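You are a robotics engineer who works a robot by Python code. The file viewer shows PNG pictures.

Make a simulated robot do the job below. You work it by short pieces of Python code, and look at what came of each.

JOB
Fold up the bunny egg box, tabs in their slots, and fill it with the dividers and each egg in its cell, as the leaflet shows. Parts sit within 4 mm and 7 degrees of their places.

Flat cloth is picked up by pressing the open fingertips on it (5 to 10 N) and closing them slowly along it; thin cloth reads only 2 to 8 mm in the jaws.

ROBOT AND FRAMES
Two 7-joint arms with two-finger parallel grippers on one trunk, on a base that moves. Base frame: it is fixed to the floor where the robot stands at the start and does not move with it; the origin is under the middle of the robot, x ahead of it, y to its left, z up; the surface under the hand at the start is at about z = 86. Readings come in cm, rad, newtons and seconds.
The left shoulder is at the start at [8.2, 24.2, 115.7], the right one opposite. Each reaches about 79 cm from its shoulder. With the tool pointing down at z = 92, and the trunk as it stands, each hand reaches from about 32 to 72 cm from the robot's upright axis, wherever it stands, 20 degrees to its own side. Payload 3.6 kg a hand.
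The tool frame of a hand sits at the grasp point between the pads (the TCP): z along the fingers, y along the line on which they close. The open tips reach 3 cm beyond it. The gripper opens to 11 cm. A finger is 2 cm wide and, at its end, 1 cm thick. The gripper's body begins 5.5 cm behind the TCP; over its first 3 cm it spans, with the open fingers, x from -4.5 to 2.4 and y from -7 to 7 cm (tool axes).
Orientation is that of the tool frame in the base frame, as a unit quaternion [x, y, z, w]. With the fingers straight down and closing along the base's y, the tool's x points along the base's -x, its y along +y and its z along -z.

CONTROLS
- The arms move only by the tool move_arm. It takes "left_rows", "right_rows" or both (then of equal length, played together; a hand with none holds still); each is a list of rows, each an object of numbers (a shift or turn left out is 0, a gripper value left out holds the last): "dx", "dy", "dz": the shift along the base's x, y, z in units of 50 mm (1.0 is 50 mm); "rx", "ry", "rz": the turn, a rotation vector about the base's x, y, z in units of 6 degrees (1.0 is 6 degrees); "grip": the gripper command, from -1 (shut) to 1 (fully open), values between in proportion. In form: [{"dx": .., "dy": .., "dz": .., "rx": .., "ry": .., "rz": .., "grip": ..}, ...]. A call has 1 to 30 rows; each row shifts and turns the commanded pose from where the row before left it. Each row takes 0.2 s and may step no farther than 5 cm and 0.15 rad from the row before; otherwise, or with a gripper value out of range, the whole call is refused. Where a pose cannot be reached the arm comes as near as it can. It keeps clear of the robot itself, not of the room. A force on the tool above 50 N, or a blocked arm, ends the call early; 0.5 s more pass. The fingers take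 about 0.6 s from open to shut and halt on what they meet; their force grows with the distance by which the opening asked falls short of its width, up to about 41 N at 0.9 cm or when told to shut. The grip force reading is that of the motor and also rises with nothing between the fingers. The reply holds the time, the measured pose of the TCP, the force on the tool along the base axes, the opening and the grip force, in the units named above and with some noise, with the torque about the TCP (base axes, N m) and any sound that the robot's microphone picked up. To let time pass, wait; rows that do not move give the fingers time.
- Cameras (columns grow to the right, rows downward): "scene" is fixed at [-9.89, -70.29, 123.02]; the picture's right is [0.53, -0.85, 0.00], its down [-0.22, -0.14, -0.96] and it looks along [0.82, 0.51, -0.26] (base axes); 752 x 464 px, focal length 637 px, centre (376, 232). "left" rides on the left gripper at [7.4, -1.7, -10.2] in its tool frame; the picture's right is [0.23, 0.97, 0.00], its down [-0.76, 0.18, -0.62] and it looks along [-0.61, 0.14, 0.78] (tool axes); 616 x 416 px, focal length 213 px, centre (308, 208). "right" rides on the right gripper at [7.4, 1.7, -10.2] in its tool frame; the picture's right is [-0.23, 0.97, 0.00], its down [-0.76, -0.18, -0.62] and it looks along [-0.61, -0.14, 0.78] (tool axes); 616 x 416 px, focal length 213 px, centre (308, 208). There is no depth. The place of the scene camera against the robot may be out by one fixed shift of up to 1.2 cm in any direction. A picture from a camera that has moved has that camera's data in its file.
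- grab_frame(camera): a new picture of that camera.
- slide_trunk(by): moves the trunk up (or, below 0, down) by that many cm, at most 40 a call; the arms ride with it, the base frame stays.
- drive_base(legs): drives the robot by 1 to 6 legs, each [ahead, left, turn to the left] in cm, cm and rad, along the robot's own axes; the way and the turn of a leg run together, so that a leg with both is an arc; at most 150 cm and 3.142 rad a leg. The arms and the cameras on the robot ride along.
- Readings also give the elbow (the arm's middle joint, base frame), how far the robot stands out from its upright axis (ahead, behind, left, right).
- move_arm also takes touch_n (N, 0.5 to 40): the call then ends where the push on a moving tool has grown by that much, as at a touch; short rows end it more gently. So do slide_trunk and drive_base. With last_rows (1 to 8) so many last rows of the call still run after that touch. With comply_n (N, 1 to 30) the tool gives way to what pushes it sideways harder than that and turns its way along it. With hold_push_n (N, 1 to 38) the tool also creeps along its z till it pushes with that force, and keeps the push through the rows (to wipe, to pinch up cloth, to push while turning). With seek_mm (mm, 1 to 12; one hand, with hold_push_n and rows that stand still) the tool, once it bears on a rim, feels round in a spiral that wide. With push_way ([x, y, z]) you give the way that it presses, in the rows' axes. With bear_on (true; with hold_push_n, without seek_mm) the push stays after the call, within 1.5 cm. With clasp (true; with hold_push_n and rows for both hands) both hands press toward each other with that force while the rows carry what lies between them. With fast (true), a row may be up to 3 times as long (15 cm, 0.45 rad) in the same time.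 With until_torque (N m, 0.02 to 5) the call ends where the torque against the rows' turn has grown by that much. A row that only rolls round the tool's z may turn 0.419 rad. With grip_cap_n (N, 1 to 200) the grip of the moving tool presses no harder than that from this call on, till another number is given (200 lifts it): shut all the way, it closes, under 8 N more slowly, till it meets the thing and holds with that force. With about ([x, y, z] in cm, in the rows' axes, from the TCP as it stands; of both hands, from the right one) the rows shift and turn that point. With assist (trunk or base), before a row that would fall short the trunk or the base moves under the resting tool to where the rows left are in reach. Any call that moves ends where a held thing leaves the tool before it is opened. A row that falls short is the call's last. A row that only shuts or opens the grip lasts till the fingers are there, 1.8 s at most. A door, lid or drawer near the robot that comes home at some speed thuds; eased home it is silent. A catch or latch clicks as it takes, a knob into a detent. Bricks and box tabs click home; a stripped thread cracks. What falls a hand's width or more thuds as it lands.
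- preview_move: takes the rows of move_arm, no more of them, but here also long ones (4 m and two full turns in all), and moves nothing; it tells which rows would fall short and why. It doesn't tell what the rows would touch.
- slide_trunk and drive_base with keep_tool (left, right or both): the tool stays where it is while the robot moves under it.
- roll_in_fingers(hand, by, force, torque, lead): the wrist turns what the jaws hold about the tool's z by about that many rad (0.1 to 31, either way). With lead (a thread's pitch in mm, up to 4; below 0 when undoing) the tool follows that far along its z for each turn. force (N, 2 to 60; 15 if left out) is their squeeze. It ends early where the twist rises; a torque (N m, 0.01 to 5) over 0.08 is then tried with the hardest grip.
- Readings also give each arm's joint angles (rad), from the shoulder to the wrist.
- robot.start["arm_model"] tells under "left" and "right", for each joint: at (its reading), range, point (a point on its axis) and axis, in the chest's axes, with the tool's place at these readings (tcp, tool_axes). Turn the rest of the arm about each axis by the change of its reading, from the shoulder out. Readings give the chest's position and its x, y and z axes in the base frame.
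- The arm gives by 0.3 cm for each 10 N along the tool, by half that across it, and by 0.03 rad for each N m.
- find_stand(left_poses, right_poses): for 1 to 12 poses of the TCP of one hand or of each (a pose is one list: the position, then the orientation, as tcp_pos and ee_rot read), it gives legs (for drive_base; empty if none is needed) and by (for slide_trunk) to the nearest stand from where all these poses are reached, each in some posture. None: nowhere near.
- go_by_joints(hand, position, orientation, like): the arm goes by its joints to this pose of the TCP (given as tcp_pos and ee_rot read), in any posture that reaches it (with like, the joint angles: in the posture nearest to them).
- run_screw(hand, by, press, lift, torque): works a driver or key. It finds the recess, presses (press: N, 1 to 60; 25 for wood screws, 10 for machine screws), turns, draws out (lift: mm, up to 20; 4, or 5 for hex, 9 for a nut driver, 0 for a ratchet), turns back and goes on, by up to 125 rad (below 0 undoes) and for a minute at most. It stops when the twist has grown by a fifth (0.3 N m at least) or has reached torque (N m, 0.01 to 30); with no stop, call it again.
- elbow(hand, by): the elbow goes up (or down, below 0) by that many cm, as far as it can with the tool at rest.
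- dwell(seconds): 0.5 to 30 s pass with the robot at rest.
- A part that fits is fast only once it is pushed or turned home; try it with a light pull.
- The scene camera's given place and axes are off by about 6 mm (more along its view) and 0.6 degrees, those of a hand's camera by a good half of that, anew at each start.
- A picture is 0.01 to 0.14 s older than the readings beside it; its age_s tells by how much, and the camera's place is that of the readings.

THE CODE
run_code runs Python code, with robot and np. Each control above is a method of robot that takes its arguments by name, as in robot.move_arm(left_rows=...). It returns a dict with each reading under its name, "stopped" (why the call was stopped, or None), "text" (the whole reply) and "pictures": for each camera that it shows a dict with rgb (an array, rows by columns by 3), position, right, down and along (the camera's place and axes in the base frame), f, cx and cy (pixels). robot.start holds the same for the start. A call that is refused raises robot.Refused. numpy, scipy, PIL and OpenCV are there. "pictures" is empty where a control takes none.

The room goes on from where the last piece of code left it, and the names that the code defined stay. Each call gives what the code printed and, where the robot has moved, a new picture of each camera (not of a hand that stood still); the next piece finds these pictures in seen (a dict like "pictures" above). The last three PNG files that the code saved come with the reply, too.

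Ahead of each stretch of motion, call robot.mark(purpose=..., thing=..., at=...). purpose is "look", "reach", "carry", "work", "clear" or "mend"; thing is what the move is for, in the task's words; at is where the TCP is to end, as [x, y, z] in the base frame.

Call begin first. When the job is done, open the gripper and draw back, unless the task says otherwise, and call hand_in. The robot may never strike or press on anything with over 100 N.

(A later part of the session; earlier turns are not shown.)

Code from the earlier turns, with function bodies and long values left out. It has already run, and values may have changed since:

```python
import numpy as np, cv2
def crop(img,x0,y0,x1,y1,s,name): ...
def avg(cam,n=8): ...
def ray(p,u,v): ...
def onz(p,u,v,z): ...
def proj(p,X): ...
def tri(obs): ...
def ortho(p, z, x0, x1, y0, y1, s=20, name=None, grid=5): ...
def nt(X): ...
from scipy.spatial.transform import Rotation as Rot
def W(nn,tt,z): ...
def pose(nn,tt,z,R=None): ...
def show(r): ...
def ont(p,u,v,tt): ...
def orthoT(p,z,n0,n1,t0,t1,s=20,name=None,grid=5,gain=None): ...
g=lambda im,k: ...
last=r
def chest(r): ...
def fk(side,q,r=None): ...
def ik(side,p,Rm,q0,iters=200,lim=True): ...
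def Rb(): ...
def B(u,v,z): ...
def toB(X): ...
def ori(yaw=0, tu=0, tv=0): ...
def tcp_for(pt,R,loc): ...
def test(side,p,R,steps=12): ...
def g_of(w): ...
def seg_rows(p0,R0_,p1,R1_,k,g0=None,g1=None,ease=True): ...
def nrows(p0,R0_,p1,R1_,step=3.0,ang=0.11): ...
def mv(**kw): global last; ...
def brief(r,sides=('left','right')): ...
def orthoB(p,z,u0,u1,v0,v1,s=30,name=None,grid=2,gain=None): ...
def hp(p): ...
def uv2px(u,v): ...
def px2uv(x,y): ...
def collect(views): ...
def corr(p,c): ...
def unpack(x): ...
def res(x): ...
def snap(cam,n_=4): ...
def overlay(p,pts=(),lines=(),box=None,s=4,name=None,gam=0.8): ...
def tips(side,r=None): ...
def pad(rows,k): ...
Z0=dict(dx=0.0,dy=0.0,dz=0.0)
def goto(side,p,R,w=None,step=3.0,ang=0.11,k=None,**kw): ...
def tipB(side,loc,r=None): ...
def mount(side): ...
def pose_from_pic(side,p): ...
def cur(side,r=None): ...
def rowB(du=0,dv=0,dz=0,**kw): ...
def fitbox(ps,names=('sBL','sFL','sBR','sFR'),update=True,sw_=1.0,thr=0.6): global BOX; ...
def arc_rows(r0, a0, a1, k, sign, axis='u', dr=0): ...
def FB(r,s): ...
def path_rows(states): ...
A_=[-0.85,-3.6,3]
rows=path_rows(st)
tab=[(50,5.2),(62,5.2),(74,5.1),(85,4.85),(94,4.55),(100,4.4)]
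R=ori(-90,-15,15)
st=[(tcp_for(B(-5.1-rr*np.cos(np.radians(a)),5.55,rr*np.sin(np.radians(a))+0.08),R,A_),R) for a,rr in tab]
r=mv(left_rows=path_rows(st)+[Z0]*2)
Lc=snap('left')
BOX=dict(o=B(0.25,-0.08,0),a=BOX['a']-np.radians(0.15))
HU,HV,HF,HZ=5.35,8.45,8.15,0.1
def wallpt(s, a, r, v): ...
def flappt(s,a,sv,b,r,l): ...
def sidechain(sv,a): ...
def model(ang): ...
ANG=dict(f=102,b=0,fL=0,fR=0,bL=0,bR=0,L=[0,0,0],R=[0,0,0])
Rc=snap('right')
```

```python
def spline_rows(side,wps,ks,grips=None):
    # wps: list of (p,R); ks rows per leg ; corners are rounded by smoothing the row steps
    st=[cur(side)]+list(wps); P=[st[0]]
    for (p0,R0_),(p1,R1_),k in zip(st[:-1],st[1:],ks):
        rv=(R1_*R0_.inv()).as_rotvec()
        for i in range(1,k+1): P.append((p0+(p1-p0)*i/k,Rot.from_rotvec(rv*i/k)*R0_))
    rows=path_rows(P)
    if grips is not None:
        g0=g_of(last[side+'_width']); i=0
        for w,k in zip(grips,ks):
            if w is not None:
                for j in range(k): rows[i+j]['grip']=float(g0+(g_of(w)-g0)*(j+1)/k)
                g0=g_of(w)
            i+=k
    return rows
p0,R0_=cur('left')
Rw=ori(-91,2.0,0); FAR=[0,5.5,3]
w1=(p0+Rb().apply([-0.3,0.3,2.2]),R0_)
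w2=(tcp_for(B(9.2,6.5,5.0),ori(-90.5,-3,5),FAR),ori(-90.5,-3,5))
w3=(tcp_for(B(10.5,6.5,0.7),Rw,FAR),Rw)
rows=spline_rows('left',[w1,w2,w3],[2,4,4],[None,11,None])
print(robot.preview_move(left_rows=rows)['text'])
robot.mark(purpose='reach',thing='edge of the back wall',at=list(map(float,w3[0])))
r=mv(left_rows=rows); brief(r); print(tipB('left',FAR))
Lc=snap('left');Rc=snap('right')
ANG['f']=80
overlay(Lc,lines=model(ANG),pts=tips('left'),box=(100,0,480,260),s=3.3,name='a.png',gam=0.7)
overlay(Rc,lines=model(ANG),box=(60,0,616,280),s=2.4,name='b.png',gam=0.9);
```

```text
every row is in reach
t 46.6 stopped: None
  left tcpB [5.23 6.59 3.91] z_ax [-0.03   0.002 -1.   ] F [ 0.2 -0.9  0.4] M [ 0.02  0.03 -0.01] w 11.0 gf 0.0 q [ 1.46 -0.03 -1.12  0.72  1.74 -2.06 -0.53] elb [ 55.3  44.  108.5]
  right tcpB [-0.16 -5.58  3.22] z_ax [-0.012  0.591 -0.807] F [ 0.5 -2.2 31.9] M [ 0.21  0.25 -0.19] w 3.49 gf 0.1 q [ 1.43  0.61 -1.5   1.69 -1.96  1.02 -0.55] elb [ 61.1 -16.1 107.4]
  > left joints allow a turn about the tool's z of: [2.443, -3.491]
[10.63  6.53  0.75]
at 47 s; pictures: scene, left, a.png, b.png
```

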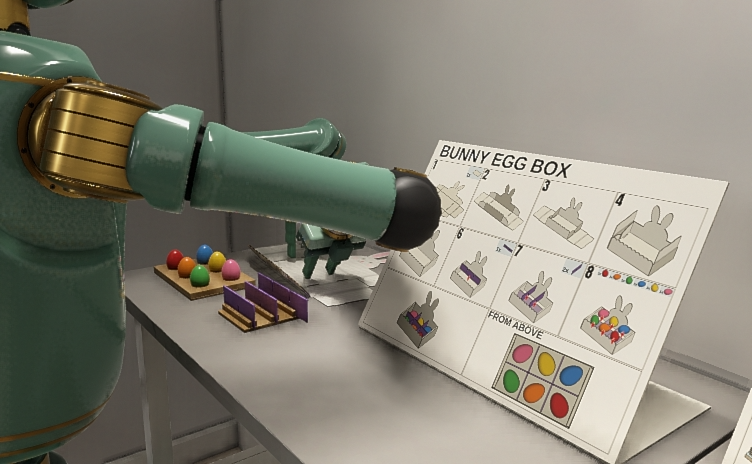

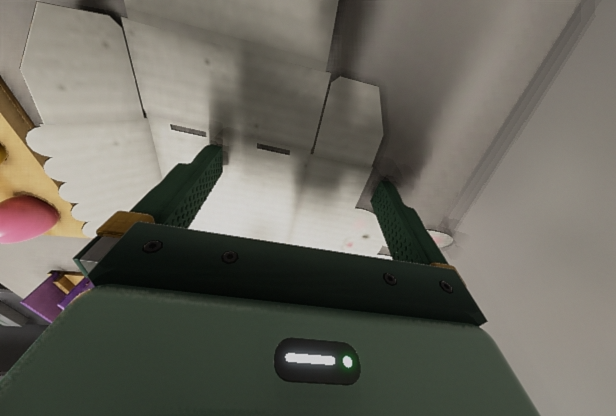

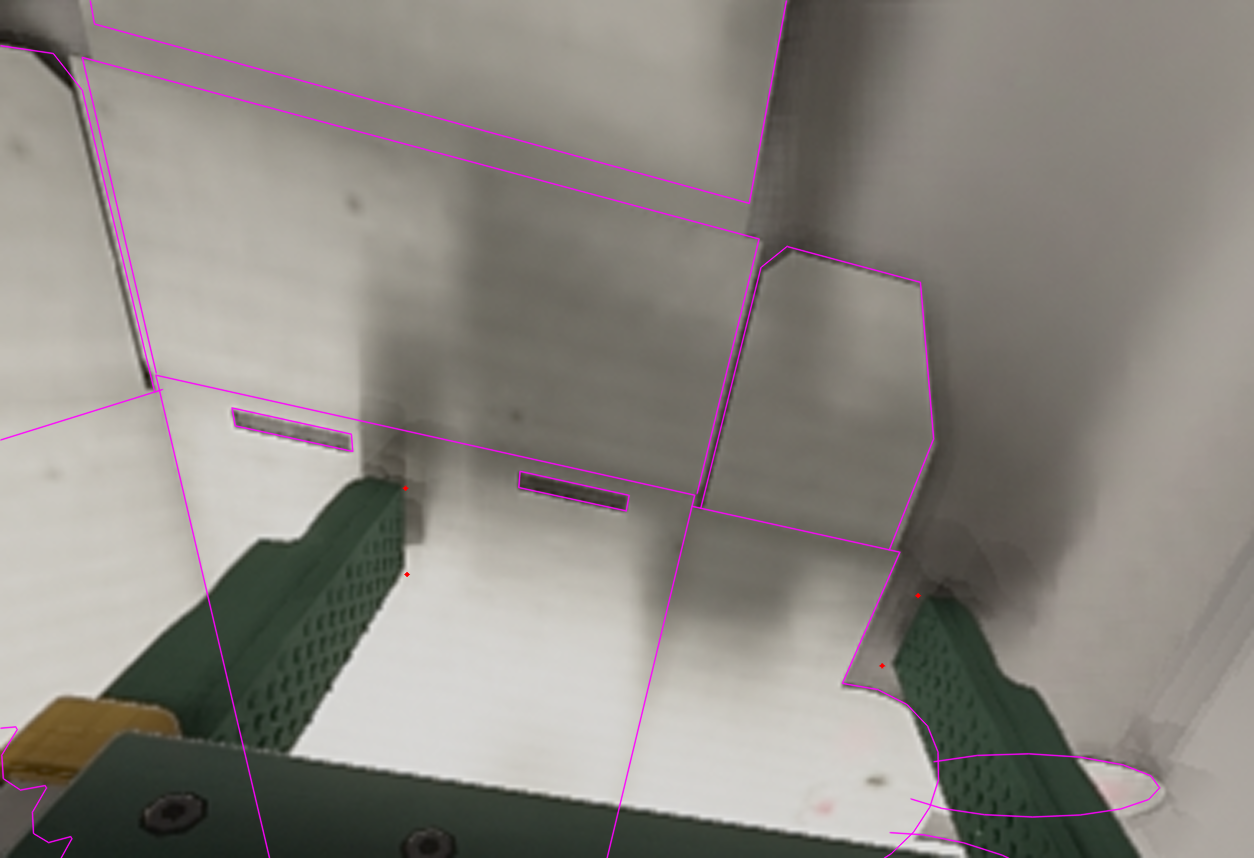

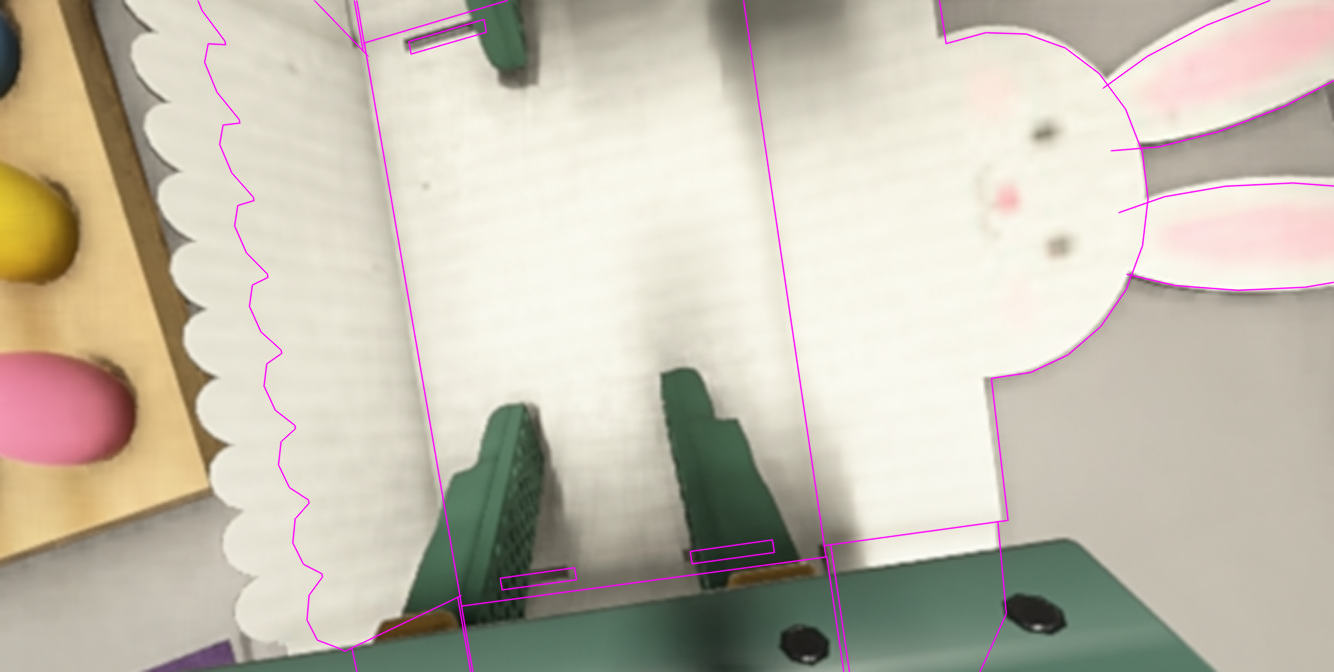

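```python
ls=[]
for a in (35,45,55,65):
    ANG['f']=a; m=model(ANG); ls+=[m[5],m[8]]
overlay(Lc,lines=ls,box=(0,0,260,260),s=4,name='a.png',gam=0.7)
overlay(Rc,lines=ls,box=(60,0,300,280),s=4,name='b.png',gam=0.9);
```

```text
at 47 s; pictures: a.png, b.png
```

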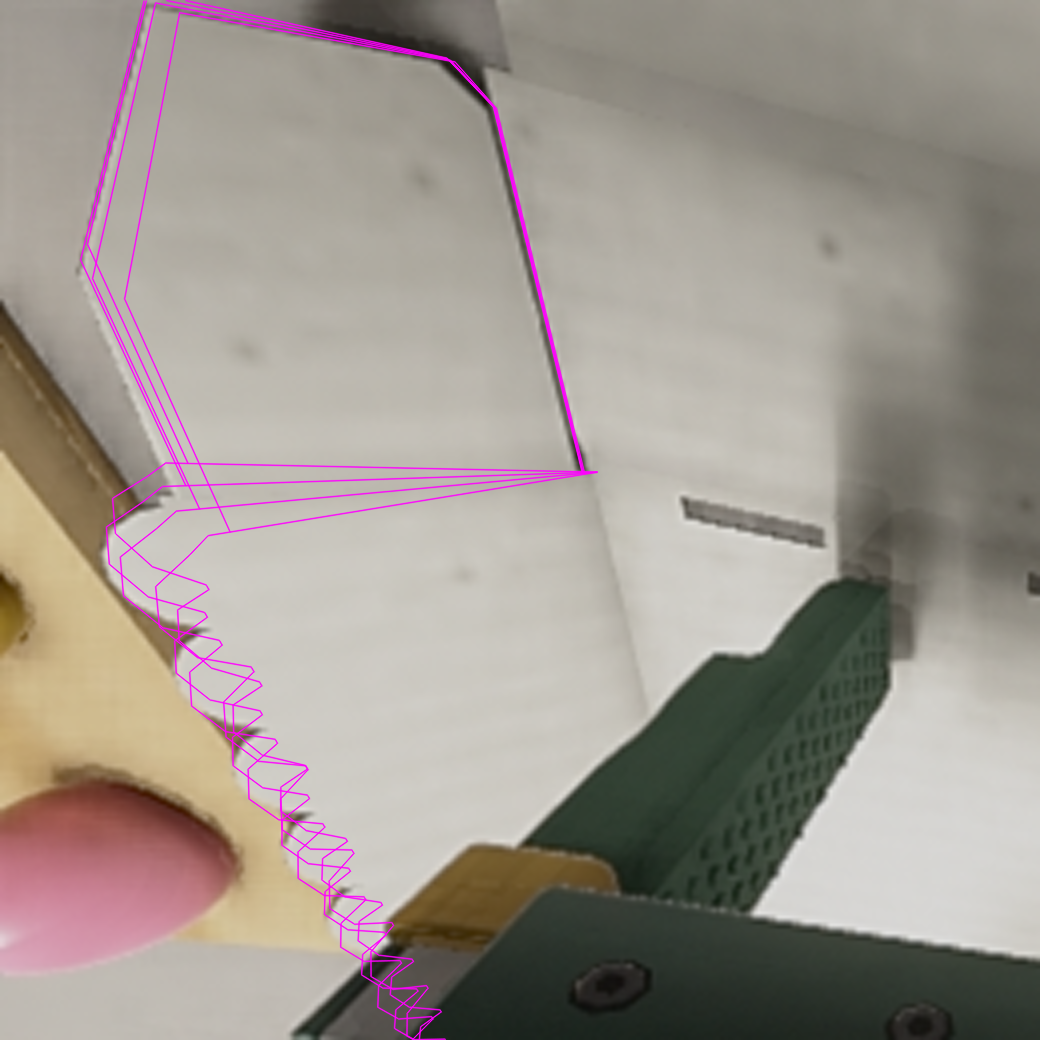

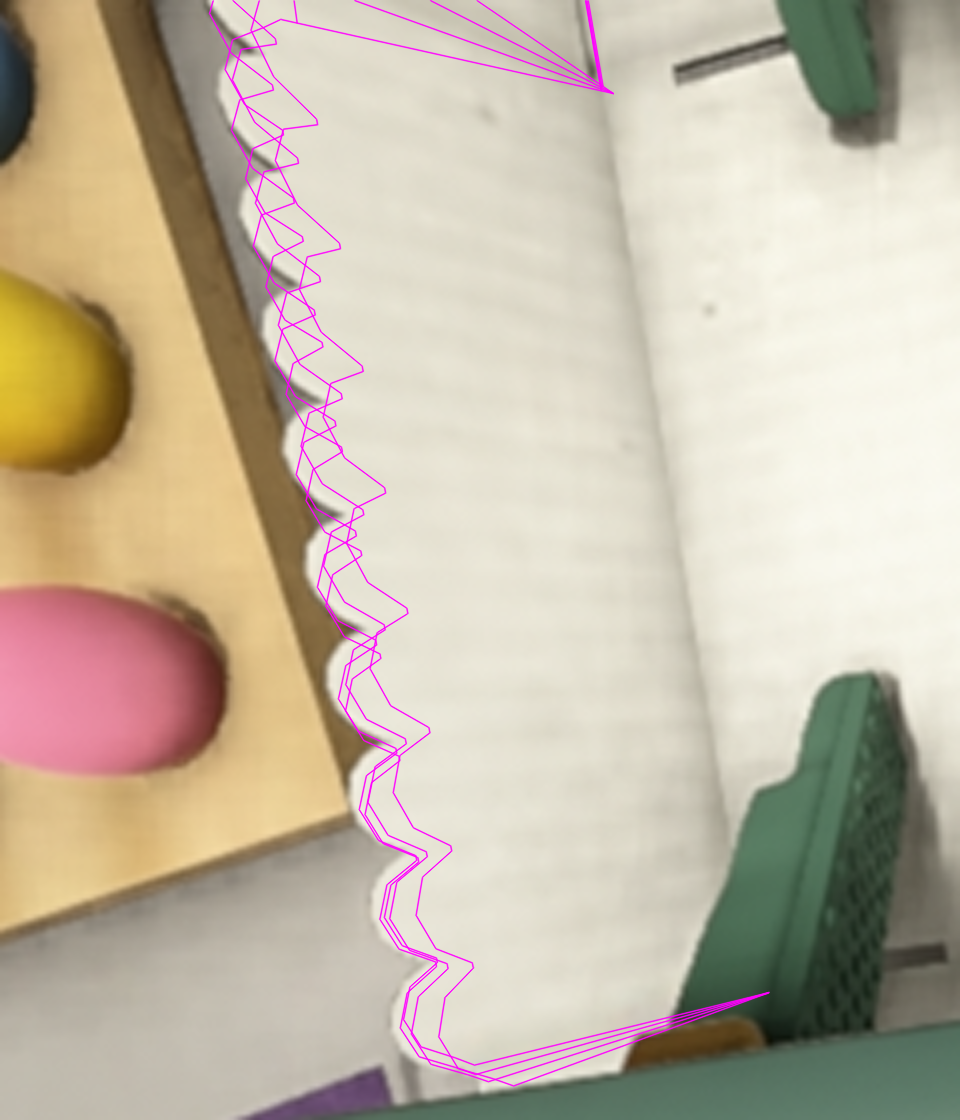

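```python
ANG['f']=46
Rh=ori(-90,0,-35); HC=[-1,0,3]
w1=(tcp_for(B(-0.8,-4.9,1.1),Rh,HC),Rh); w2=(tcp_for(B(-2.7,-5.8,0.9),Rh,HC),Rh); w3=(tcp_for(B(-3,-6,0.45),Rh,HC),Rh)
robot.mark(purpose='reach',thing='hold the box floor down',at=list(map(float,w3[0])))
r=mv(right_rows=spline_rows('right',[w1,w2,w3],[2,2,1],[None,0,None])); print(tipB('right',HC))
robot.mark(purpose='work',thing='hold the box floor down',at=list(map(float,w3[0])))
r=mv(right_rows=[Z0]*4,hold_push_n=32,push_way=[0,0,-1],bear_on=True); brief(r,['right']); print(tipB('right',HC))
Lc=snap('left'); fitbox([Lc],names=('sBL','sFL','cBL','oBL','fBL'),update=False)
robot.mark(purpose='reach',thing='edge of the back wall',at=list(map(float,cur('left')[0]-[0,0,.7])))
r=mv(left_rows=[rowB(du=-0.15,dz=-0.3)]+[rowB(dz=-0.12)]*7,touch_n=3); brief(r,['left']); print(tipB('left',FAR),tipB('left',[0,-5.5,3]))
Lc=snap('left'); overlay(Lc,pts=tips('left'),box=(280,110,460,250),s=6,name='a.png',gam=0.6);
```

```text
[-2.44 -5.54  0.2 ]
t 49.0 stopped: None
  right tcpB [-2.39 -6.42  3.18] z_ax [ 0.01   0.579 -0.815] F [ 9.4  3.7 31.7] M [ 0.39 -0.23 -0.07] w 0.01 gf 27.5 q [ 1.42  0.66 -1.52  1.83 -2.07  1.03 -0.41] elb [ 60.5 -17.3 107.8]
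  > right joints allow a turn about the tool's z of: [4.014, -2.793]
[-2.34 -5.5   0.16]
code25:18: RuntimeWarning: Mean of empty slice.
  A=np.array(A);Bp=np.array(Bp); a0=A.mean(0);b0=Bp.mean(0); H=(A-a0).T@(Bp-b0); ang=np.arctan2(H[0,1]-H[1,0],H[0,0]+H[1,1])
numpy/_core/_methods.py:144: RuntimeWarning: invalid value encountered in scalar divide
  ret = ret.dtype.type(ret / rcount)
Traceback (most recent call last):
  File "code38", line 9, in <module>
    Lc=snap('left'); fitbox([Lc],names=('sBL','sFL','cBL','oBL','fBL'),update=False)
                     ~~~~~~^^^^^^^^^^^^^^^^^^^^^^^^^^^^^^^^^^^^^^^^^^^^^^^^^^^^^^^^^
  File "code25", line 18, in fitbox
    A=np.array(A);Bp=np.array(Bp); a0=A.mean(0);b0=Bp.mean(0); H=(A-a0).T@(Bp-b0); ang=np.arctan2(H[0,1]-H[1,0],H[0,0]+H[1,1])
                                                                                                  ~^^^^^
IndexError: invalid index to scalar variable.
at 49 s; pictures: scene, right
```

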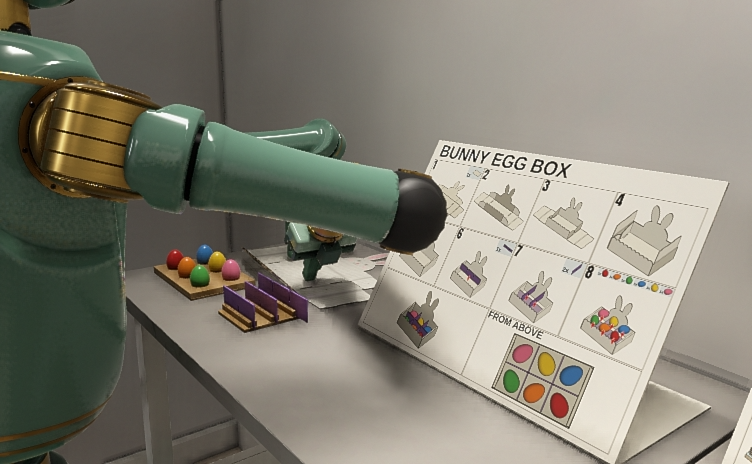

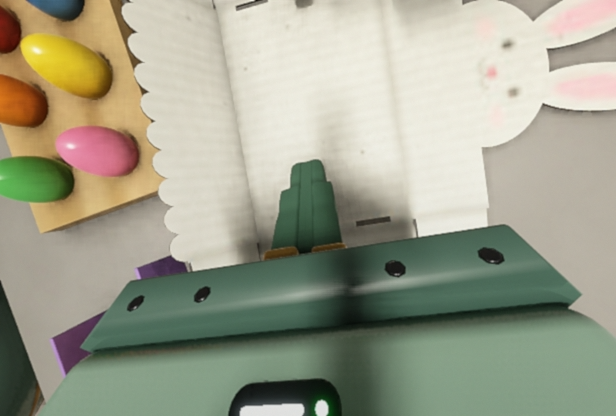

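```python
Lc=snap('left');Rc=snap('right')
orthoB(Lc,0.2,-16,22,-16,22,28,'a.png',gain=(40,230)); orthoB(Rc,0.2,-16,22,-16,22,28,'b.png',gain=(80,255));
```

```text
at 49 s; pictures: a.png, b.png
```

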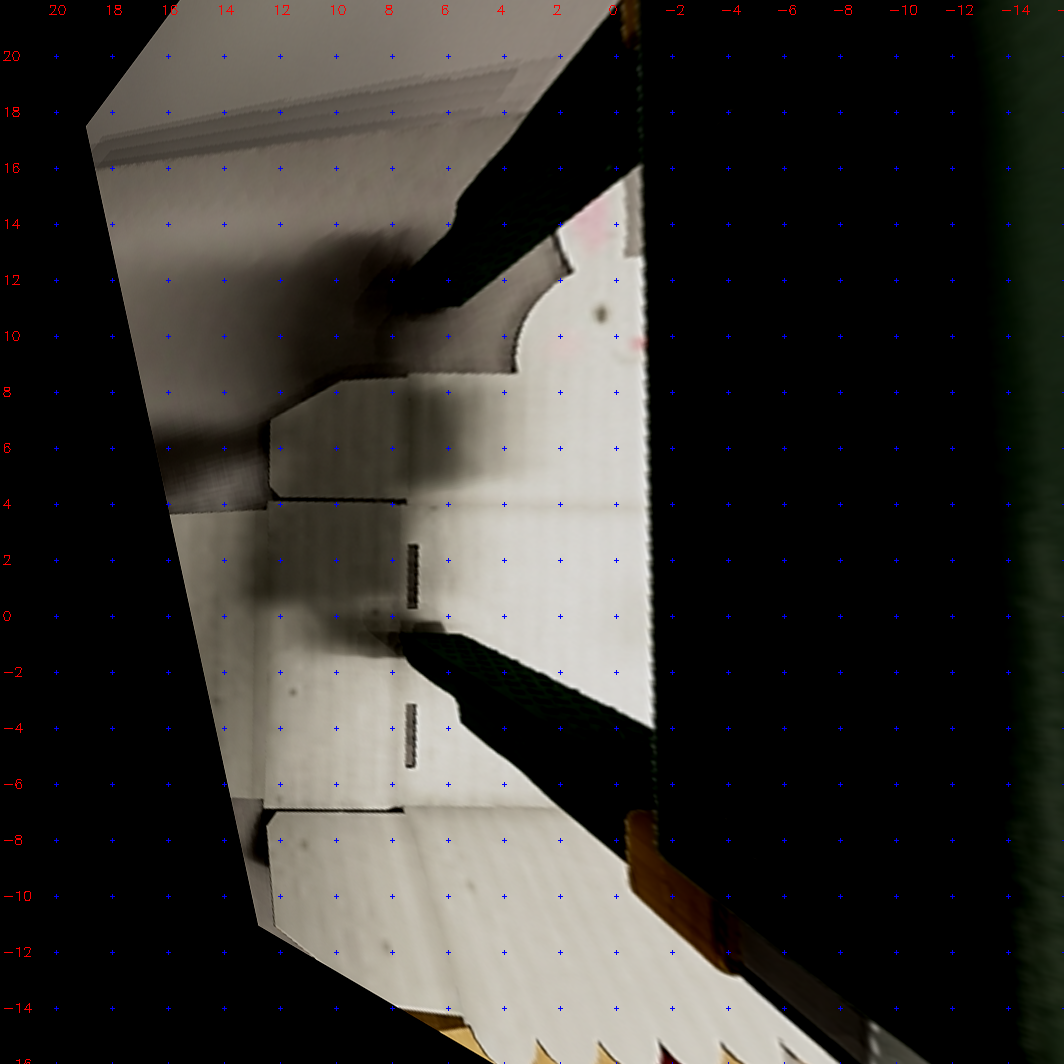

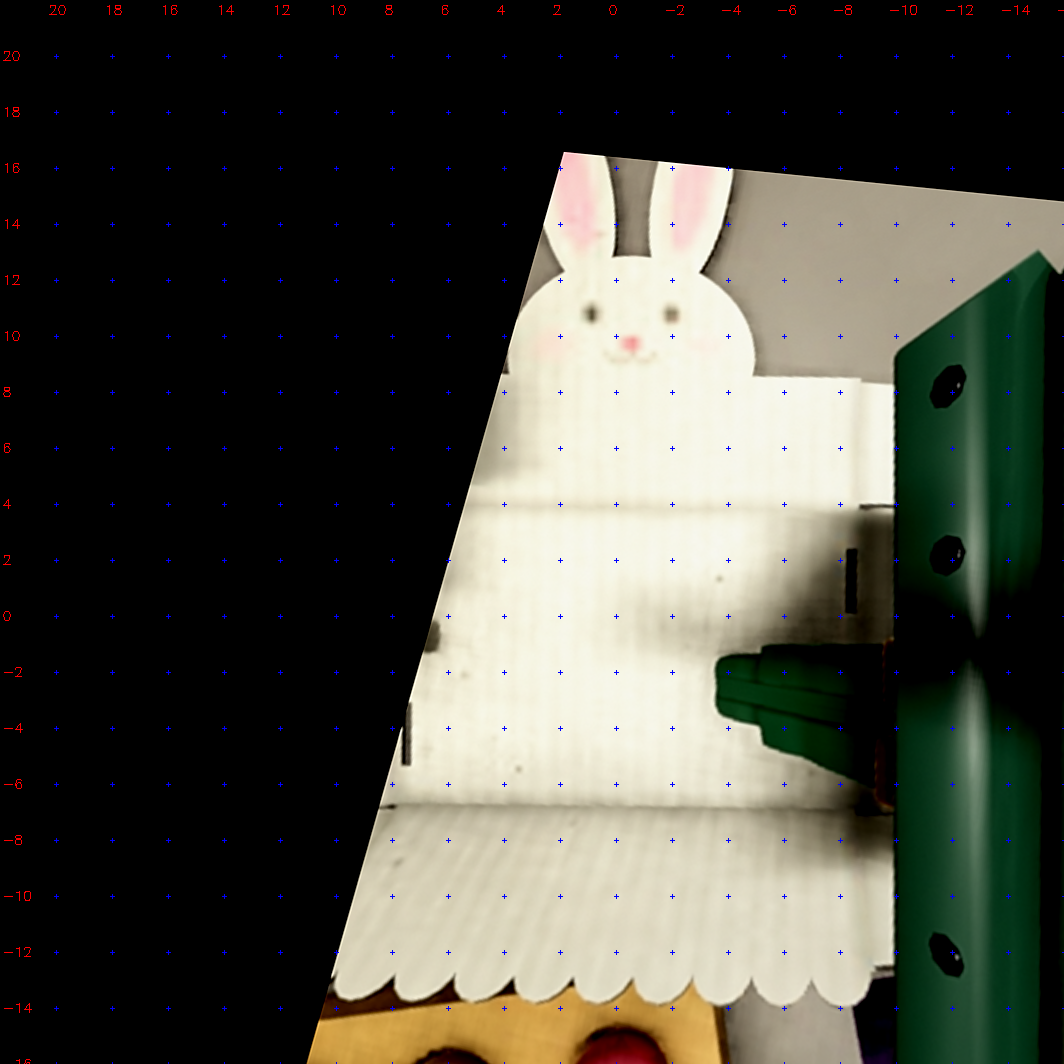

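```python
BOX=dict(o=B(-1.47,-0.62,0),a=BOX['a']-np.radians(0.6))
fitbox([Lc,Rc],names=('sBL','sFL','cBL','oBL','fBL','sBR','hR'))
r=mv(right_rows=[rowB(du=0.2,dv=0.08)]*2+[Z0]*2,hold_push_n=32,push_way=[0,0,-1],bear_on=True); brief(r,['right']); print(tipB('right',HC))
Rw=ori(-91,2.0,0); pw=tcp_for(B(10.35,6.45,0.5),Rw,FAR)
robot.mark(purpose='reach',thing='edge of the back wall',at=list(map(float,pw-[0,0,.5])))
p0,R0_=cur('left')
r=mv(left_rows=seg_rows(p0,R0_,pw,Rw,3)+[rowB(dz=-0.12)]*7,touch_n=3); brief(r,['left']); print(tipB('left',FAR),tipB('left',[0,-5.5,3]))
Lc=snap('left'); overlay(Lc,pts=tips('left'),box=(280,110,460,250),s=6,name='a.png',gam=0.6);
```

```text
sBL [ 0.04 -0.04] 0.9
   sFL [-0.13 -0.04] 0.77
   cBL [ 0.02 -0.04] 0.87
   oBL [ 0.02 -0.1 ] 0.92
   fBL [ 0.05 -0.09] 0.84
   sBR [-0.05  0.13] 0.88
   hR [-0.01  0.15] 0.97
shift [-0.02  0.  ] turn -0.06 res 0.16
t 50.0 stopped: None
  right tcpB [-0.9  -5.95  3.17] z_ax [-0.001  0.575 -0.818] F [ 1.5  1.  32.4] M [ 0.31 -0.04 -0.04] w 0.01 gf 28.0 q [ 1.43  0.66 -1.52  1.82 -2.06  1.03 -0.41] elb [ 60.7 -17.3 107.6]
  > right joints allow a turn about the tool's z of: [4.014, -2.793]
[-0.88 -5.05  0.14]
t 52.5 stopped: stopped in row 9 (left hand): the force on the tool changed by as much as was asked; the commanded pose now lies on the row's line, as far along as the tool got
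  left tcpB [4.95 6.5  3.23] z_ax [-0.036 -0.001 -0.999] F [-2.  -0.5  0.5] M [ 0.03 -0.07  0.04] w 10.99 gf 0.1 q [ 1.41  0.03 -1.13  0.89  1.78 -2.11 -0.43] elb [ 54.6  45.9 106.7]
  > left joints allow a turn about the tool's z of: [2.443, -3.491]
  > stopped in row 9 (left hand): the force on the tool changed by as much as was asked; the commanded pose now lies on the row's line, as far along as the tool got
[10.34  6.39  0.03] [-0.65  6.59  0.43]
at 53 s; pictures: scene, left, a.png
```

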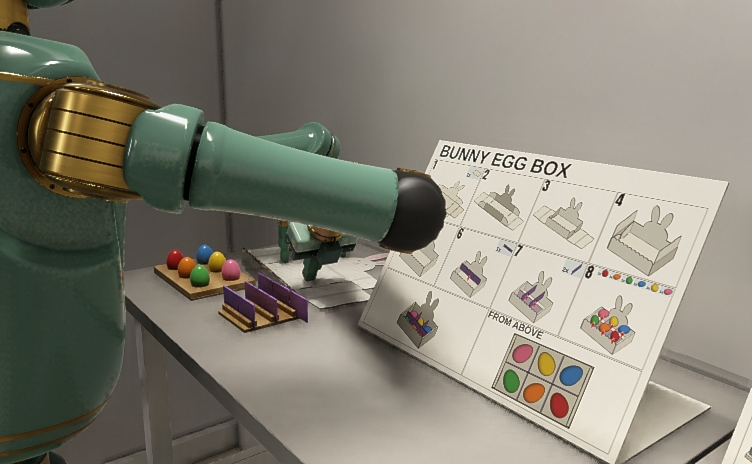

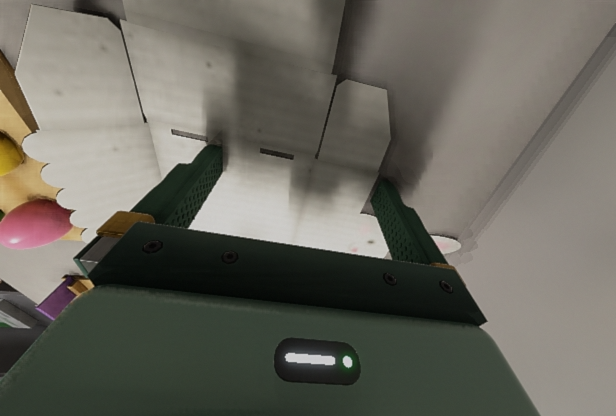

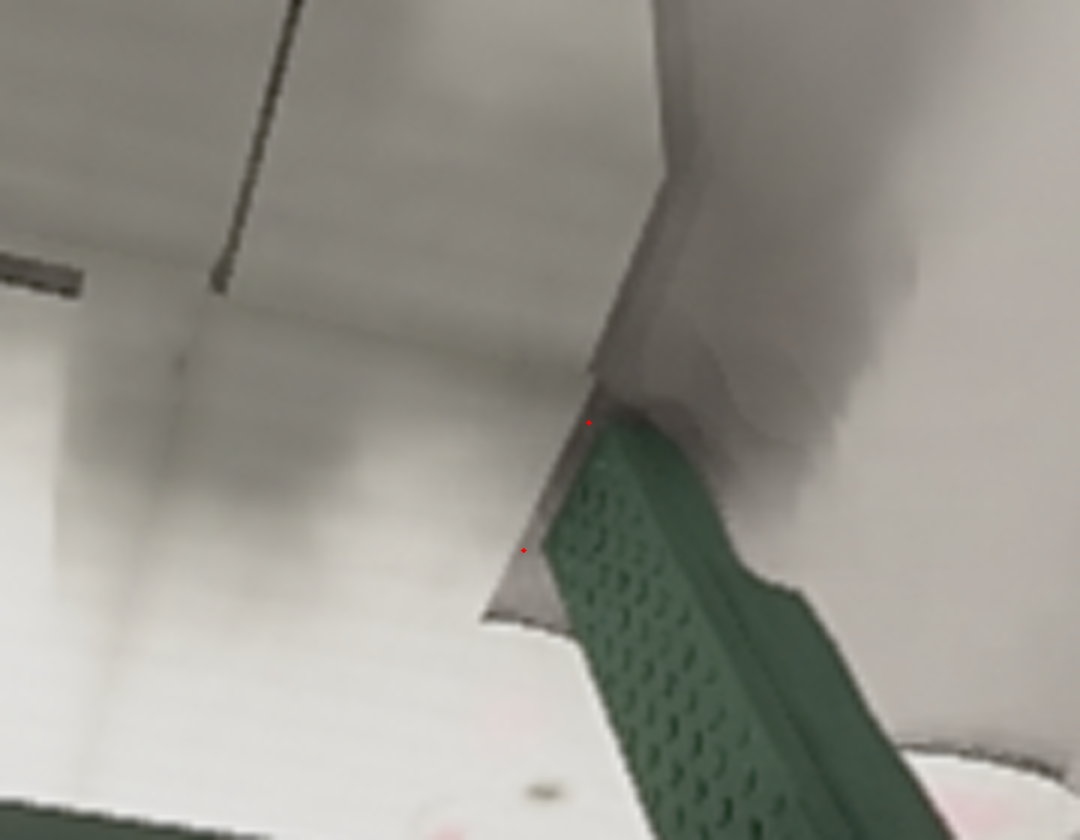

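```python
robot.mark(purpose='work',thing='fold up the back wall',at=list(map(float,cur('left')[0]+Rb().apply([-0.6,0,0]))))
r=mv(left_rows=[rowB(du=-0.2,dz=-0.06)]+[rowB(du=-0.2)]*4+[Z0]*2); brief(r); print(tipB('left',FAR),tipB('left',[0,-5.5,3]))
Lc=snap('left'); overlay(Lc,pts=tips('left'),box=(280,110,460,250),s=6,name='a.png',gam=0.6); fitbox([Lc],names=('sBL','sFL','cBL','oBL','fBL'),update=False)
```

```text
t 54.0 stopped: None
  left tcpB [4.2  6.63 3.28] z_ax [-0.028 -0.001 -1.   ] F [ 7.2 -0.2  1.2] M [ 0.05 -0.23  0.07] w 11.0 gf 0.3 q [ 1.4   0.07 -1.13  0.98  1.8  -2.13 -0.37] elb [ 54.4  47.4 106.3]
  right tcpB [-0.98 -5.94  3.2 ] z_ax [-0.006  0.574 -0.819] F [-1.3 -1.3 33.5] M [0.3  0.08 0.09] w 0.01 gf 27.9 q [ 1.43  0.66 -1.52  1.82 -2.05  1.04 -0.42] elb [ 60.3 -17.6 107.8]
  > left joints allow a turn about the tool's z of: [2.618, -3.491]
[9.61 6.54 0.12] [-1.38  6.71  0.43]
   sBL [-0.38  0.01] 0.97
   cBL [-0.35  0.06] 0.98
   oBL [-0.47  0.05] 0.88
   fBL [-0.44  0.11] 0.99
shift [-0.22 -0.04] turn 1.03 res 0.02
at 54 s; pictures: scene, left, a.png
```

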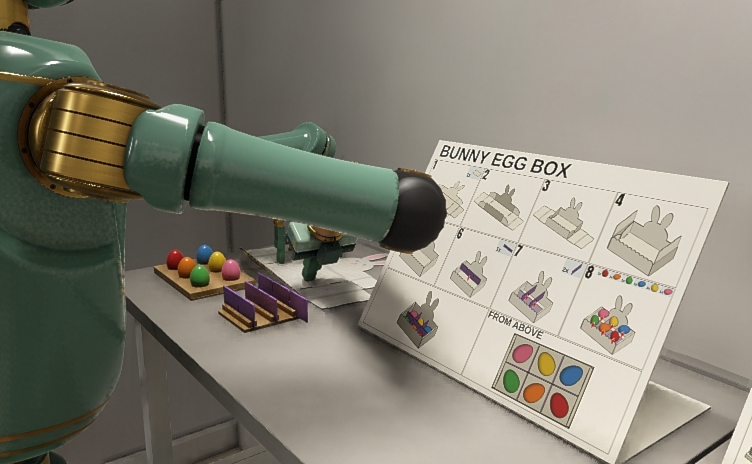

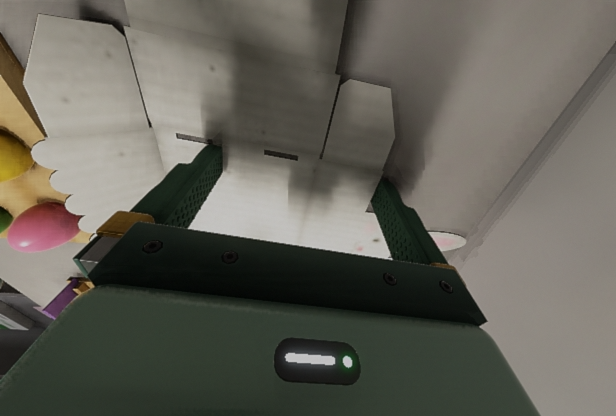

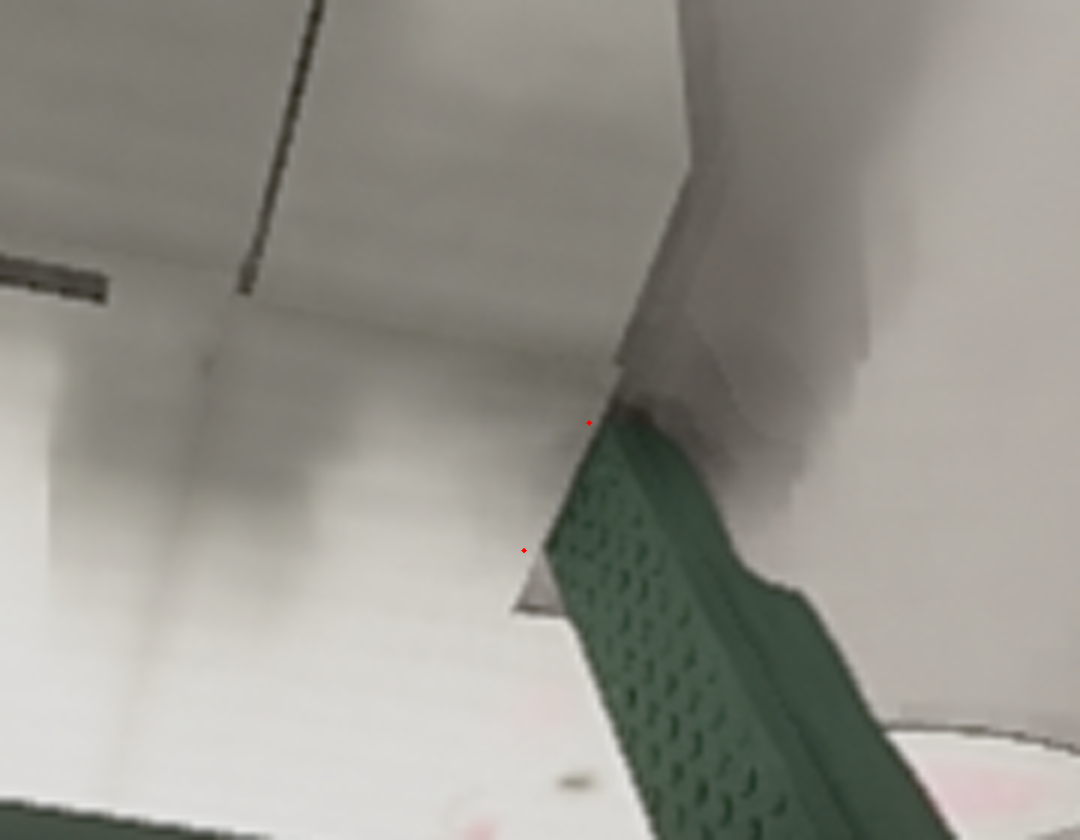

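```python
A2=[-0.85,5.65,3]
tab=[(0,0.3,0,2,-91,0),(0,0.45,0,2,-91,-0.04),(11,0.5,7.5,2,-90,0.08),(21,0.5,15,4,-88.5,0.08),(32,0.45,20,6,-87.5,0.08),(44,0.4,20,7,-88,0.08),(56,0.3,20,7,-88.5,0.08)]
st=[]; HB=5.0
for a,pre,roll,pit,yaw,dz in tab:
    R=ori(yaw,pit,roll); rr=4.75-pre
    st.append((tcp_for(B(HB+rr*np.cos(np.radians(a)),5.6,rr*np.sin(np.radians(a))+dz),R,A2),R))
rows=path_rows(st); print([round(float(np.radians(6*np.linalg.norm([x['rx'],x['ry'],x['rz']]))),3) for x in rows])
pv=robot.preview_move(left_rows=rows)['text']; print(pv)
if pv.startswith('every'):
    robot.mark(purpose='work',thing='fold up the back wall',at=list(map(float,st[-1][0])))
    r=mv(left_rows=rows+[Z0]*2); brief(r); print(tipB('left',A2))
    Lc=snap('left'); overlay(Lc,tips('left'),box=(240,60,500,270),s=4.5,name='a.png',gam=0.6);
```

```text
[0.0, 0.131, 0.137, 0.094, 0.02, 0.009]
every row is in reach
t 55.7 stopped: None
  left tcpB [2.15 7.28 7.01] z_ax [-0.123 -0.336 -0.934] F [-0.2 -0.3  0.1] M [-0.01 -0.02 -0.02] w 11.0 gf 0.1 q [ 1.39  0.17 -1.    0.99  2.14 -2.2  -0.38] elb [ 53.6  50.4 106.5]
  right tcpB [-1.03 -5.97  3.2 ] z_ax [-0.006  0.573 -0.82 ] F [-2.4 -3.3 32.5] M [0.23 0.07 0.02] w 0.01 gf 27.6 q [ 1.43  0.66 -1.52  1.82 -2.05  1.04 -0.42] elb [ 60.3 -17.6 107.8]
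  > left joints allow a turn about the tool's z of: [2.793, -3.84]
[7.41 5.38 3.79]
at 56 s; pictures: scene, left, a.png
```

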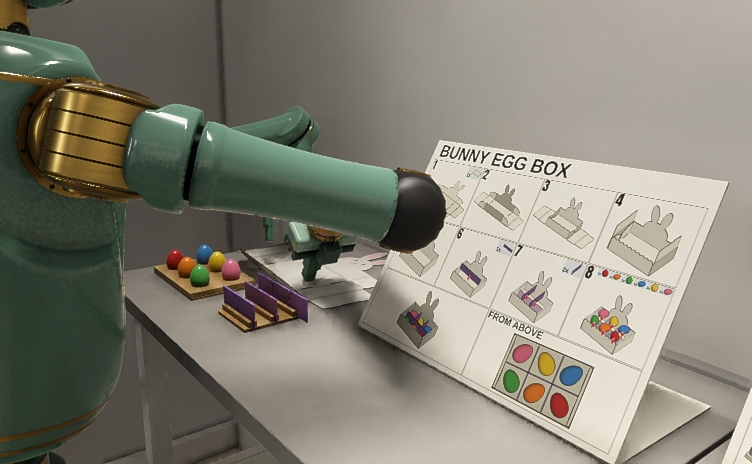

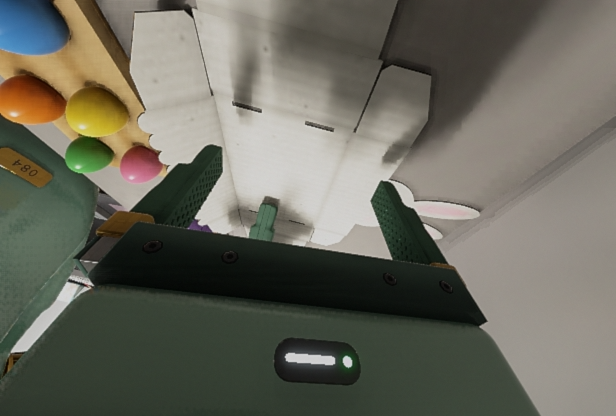

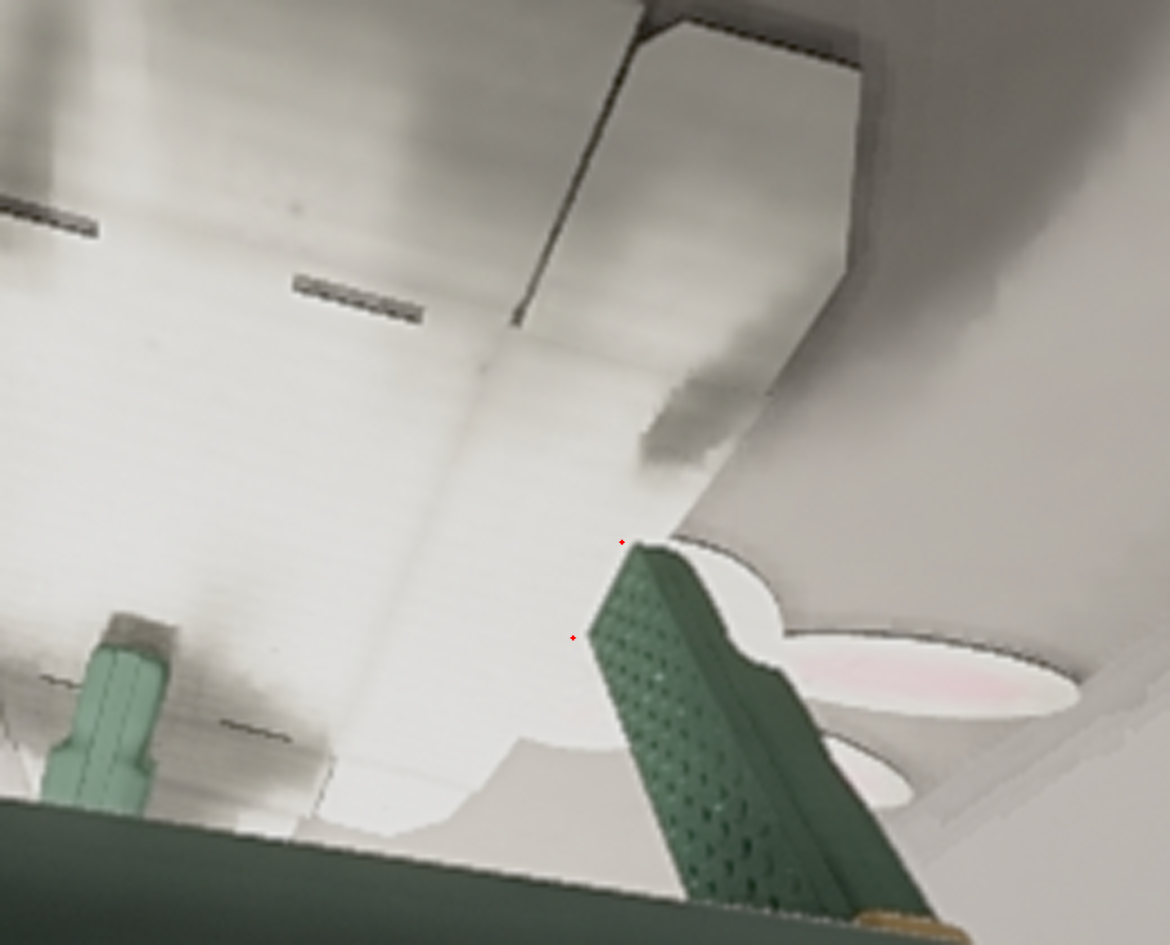

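```python
Rc=snap('right'); fitbox([Lc,Rc],names=('sBL','sFL','cBL','oBL','sBR'))
ls=[]
for a in (0,4):
    ANG['b']=a; ls+=model(ANG)
overlay(Lc,lines=ls,box=(200,30,500,260),s=4,name='a.png',gam=0.7)
overlay(Rc,lines=ls,box=(300,0,616,250),s=4,name='b.png',gam=0.9)
S=avg('scene',6); crop(S['rgb'],240,220,400,320,8,'c.png');
```

```text
sBL [-0.77 -0.12] 0.95
   sFL [-0.71 -0.39] 0.93
   cBL [-0.79  0.  ] 0.98
   sBR [-0.07 -0.1 ] 0.95
   sBR [-0.13  0.12] 0.9
shift [-0.42 -0.19] turn 2.43 res 0.19
at 56 s; pictures: a.png, b.png, c.png
```

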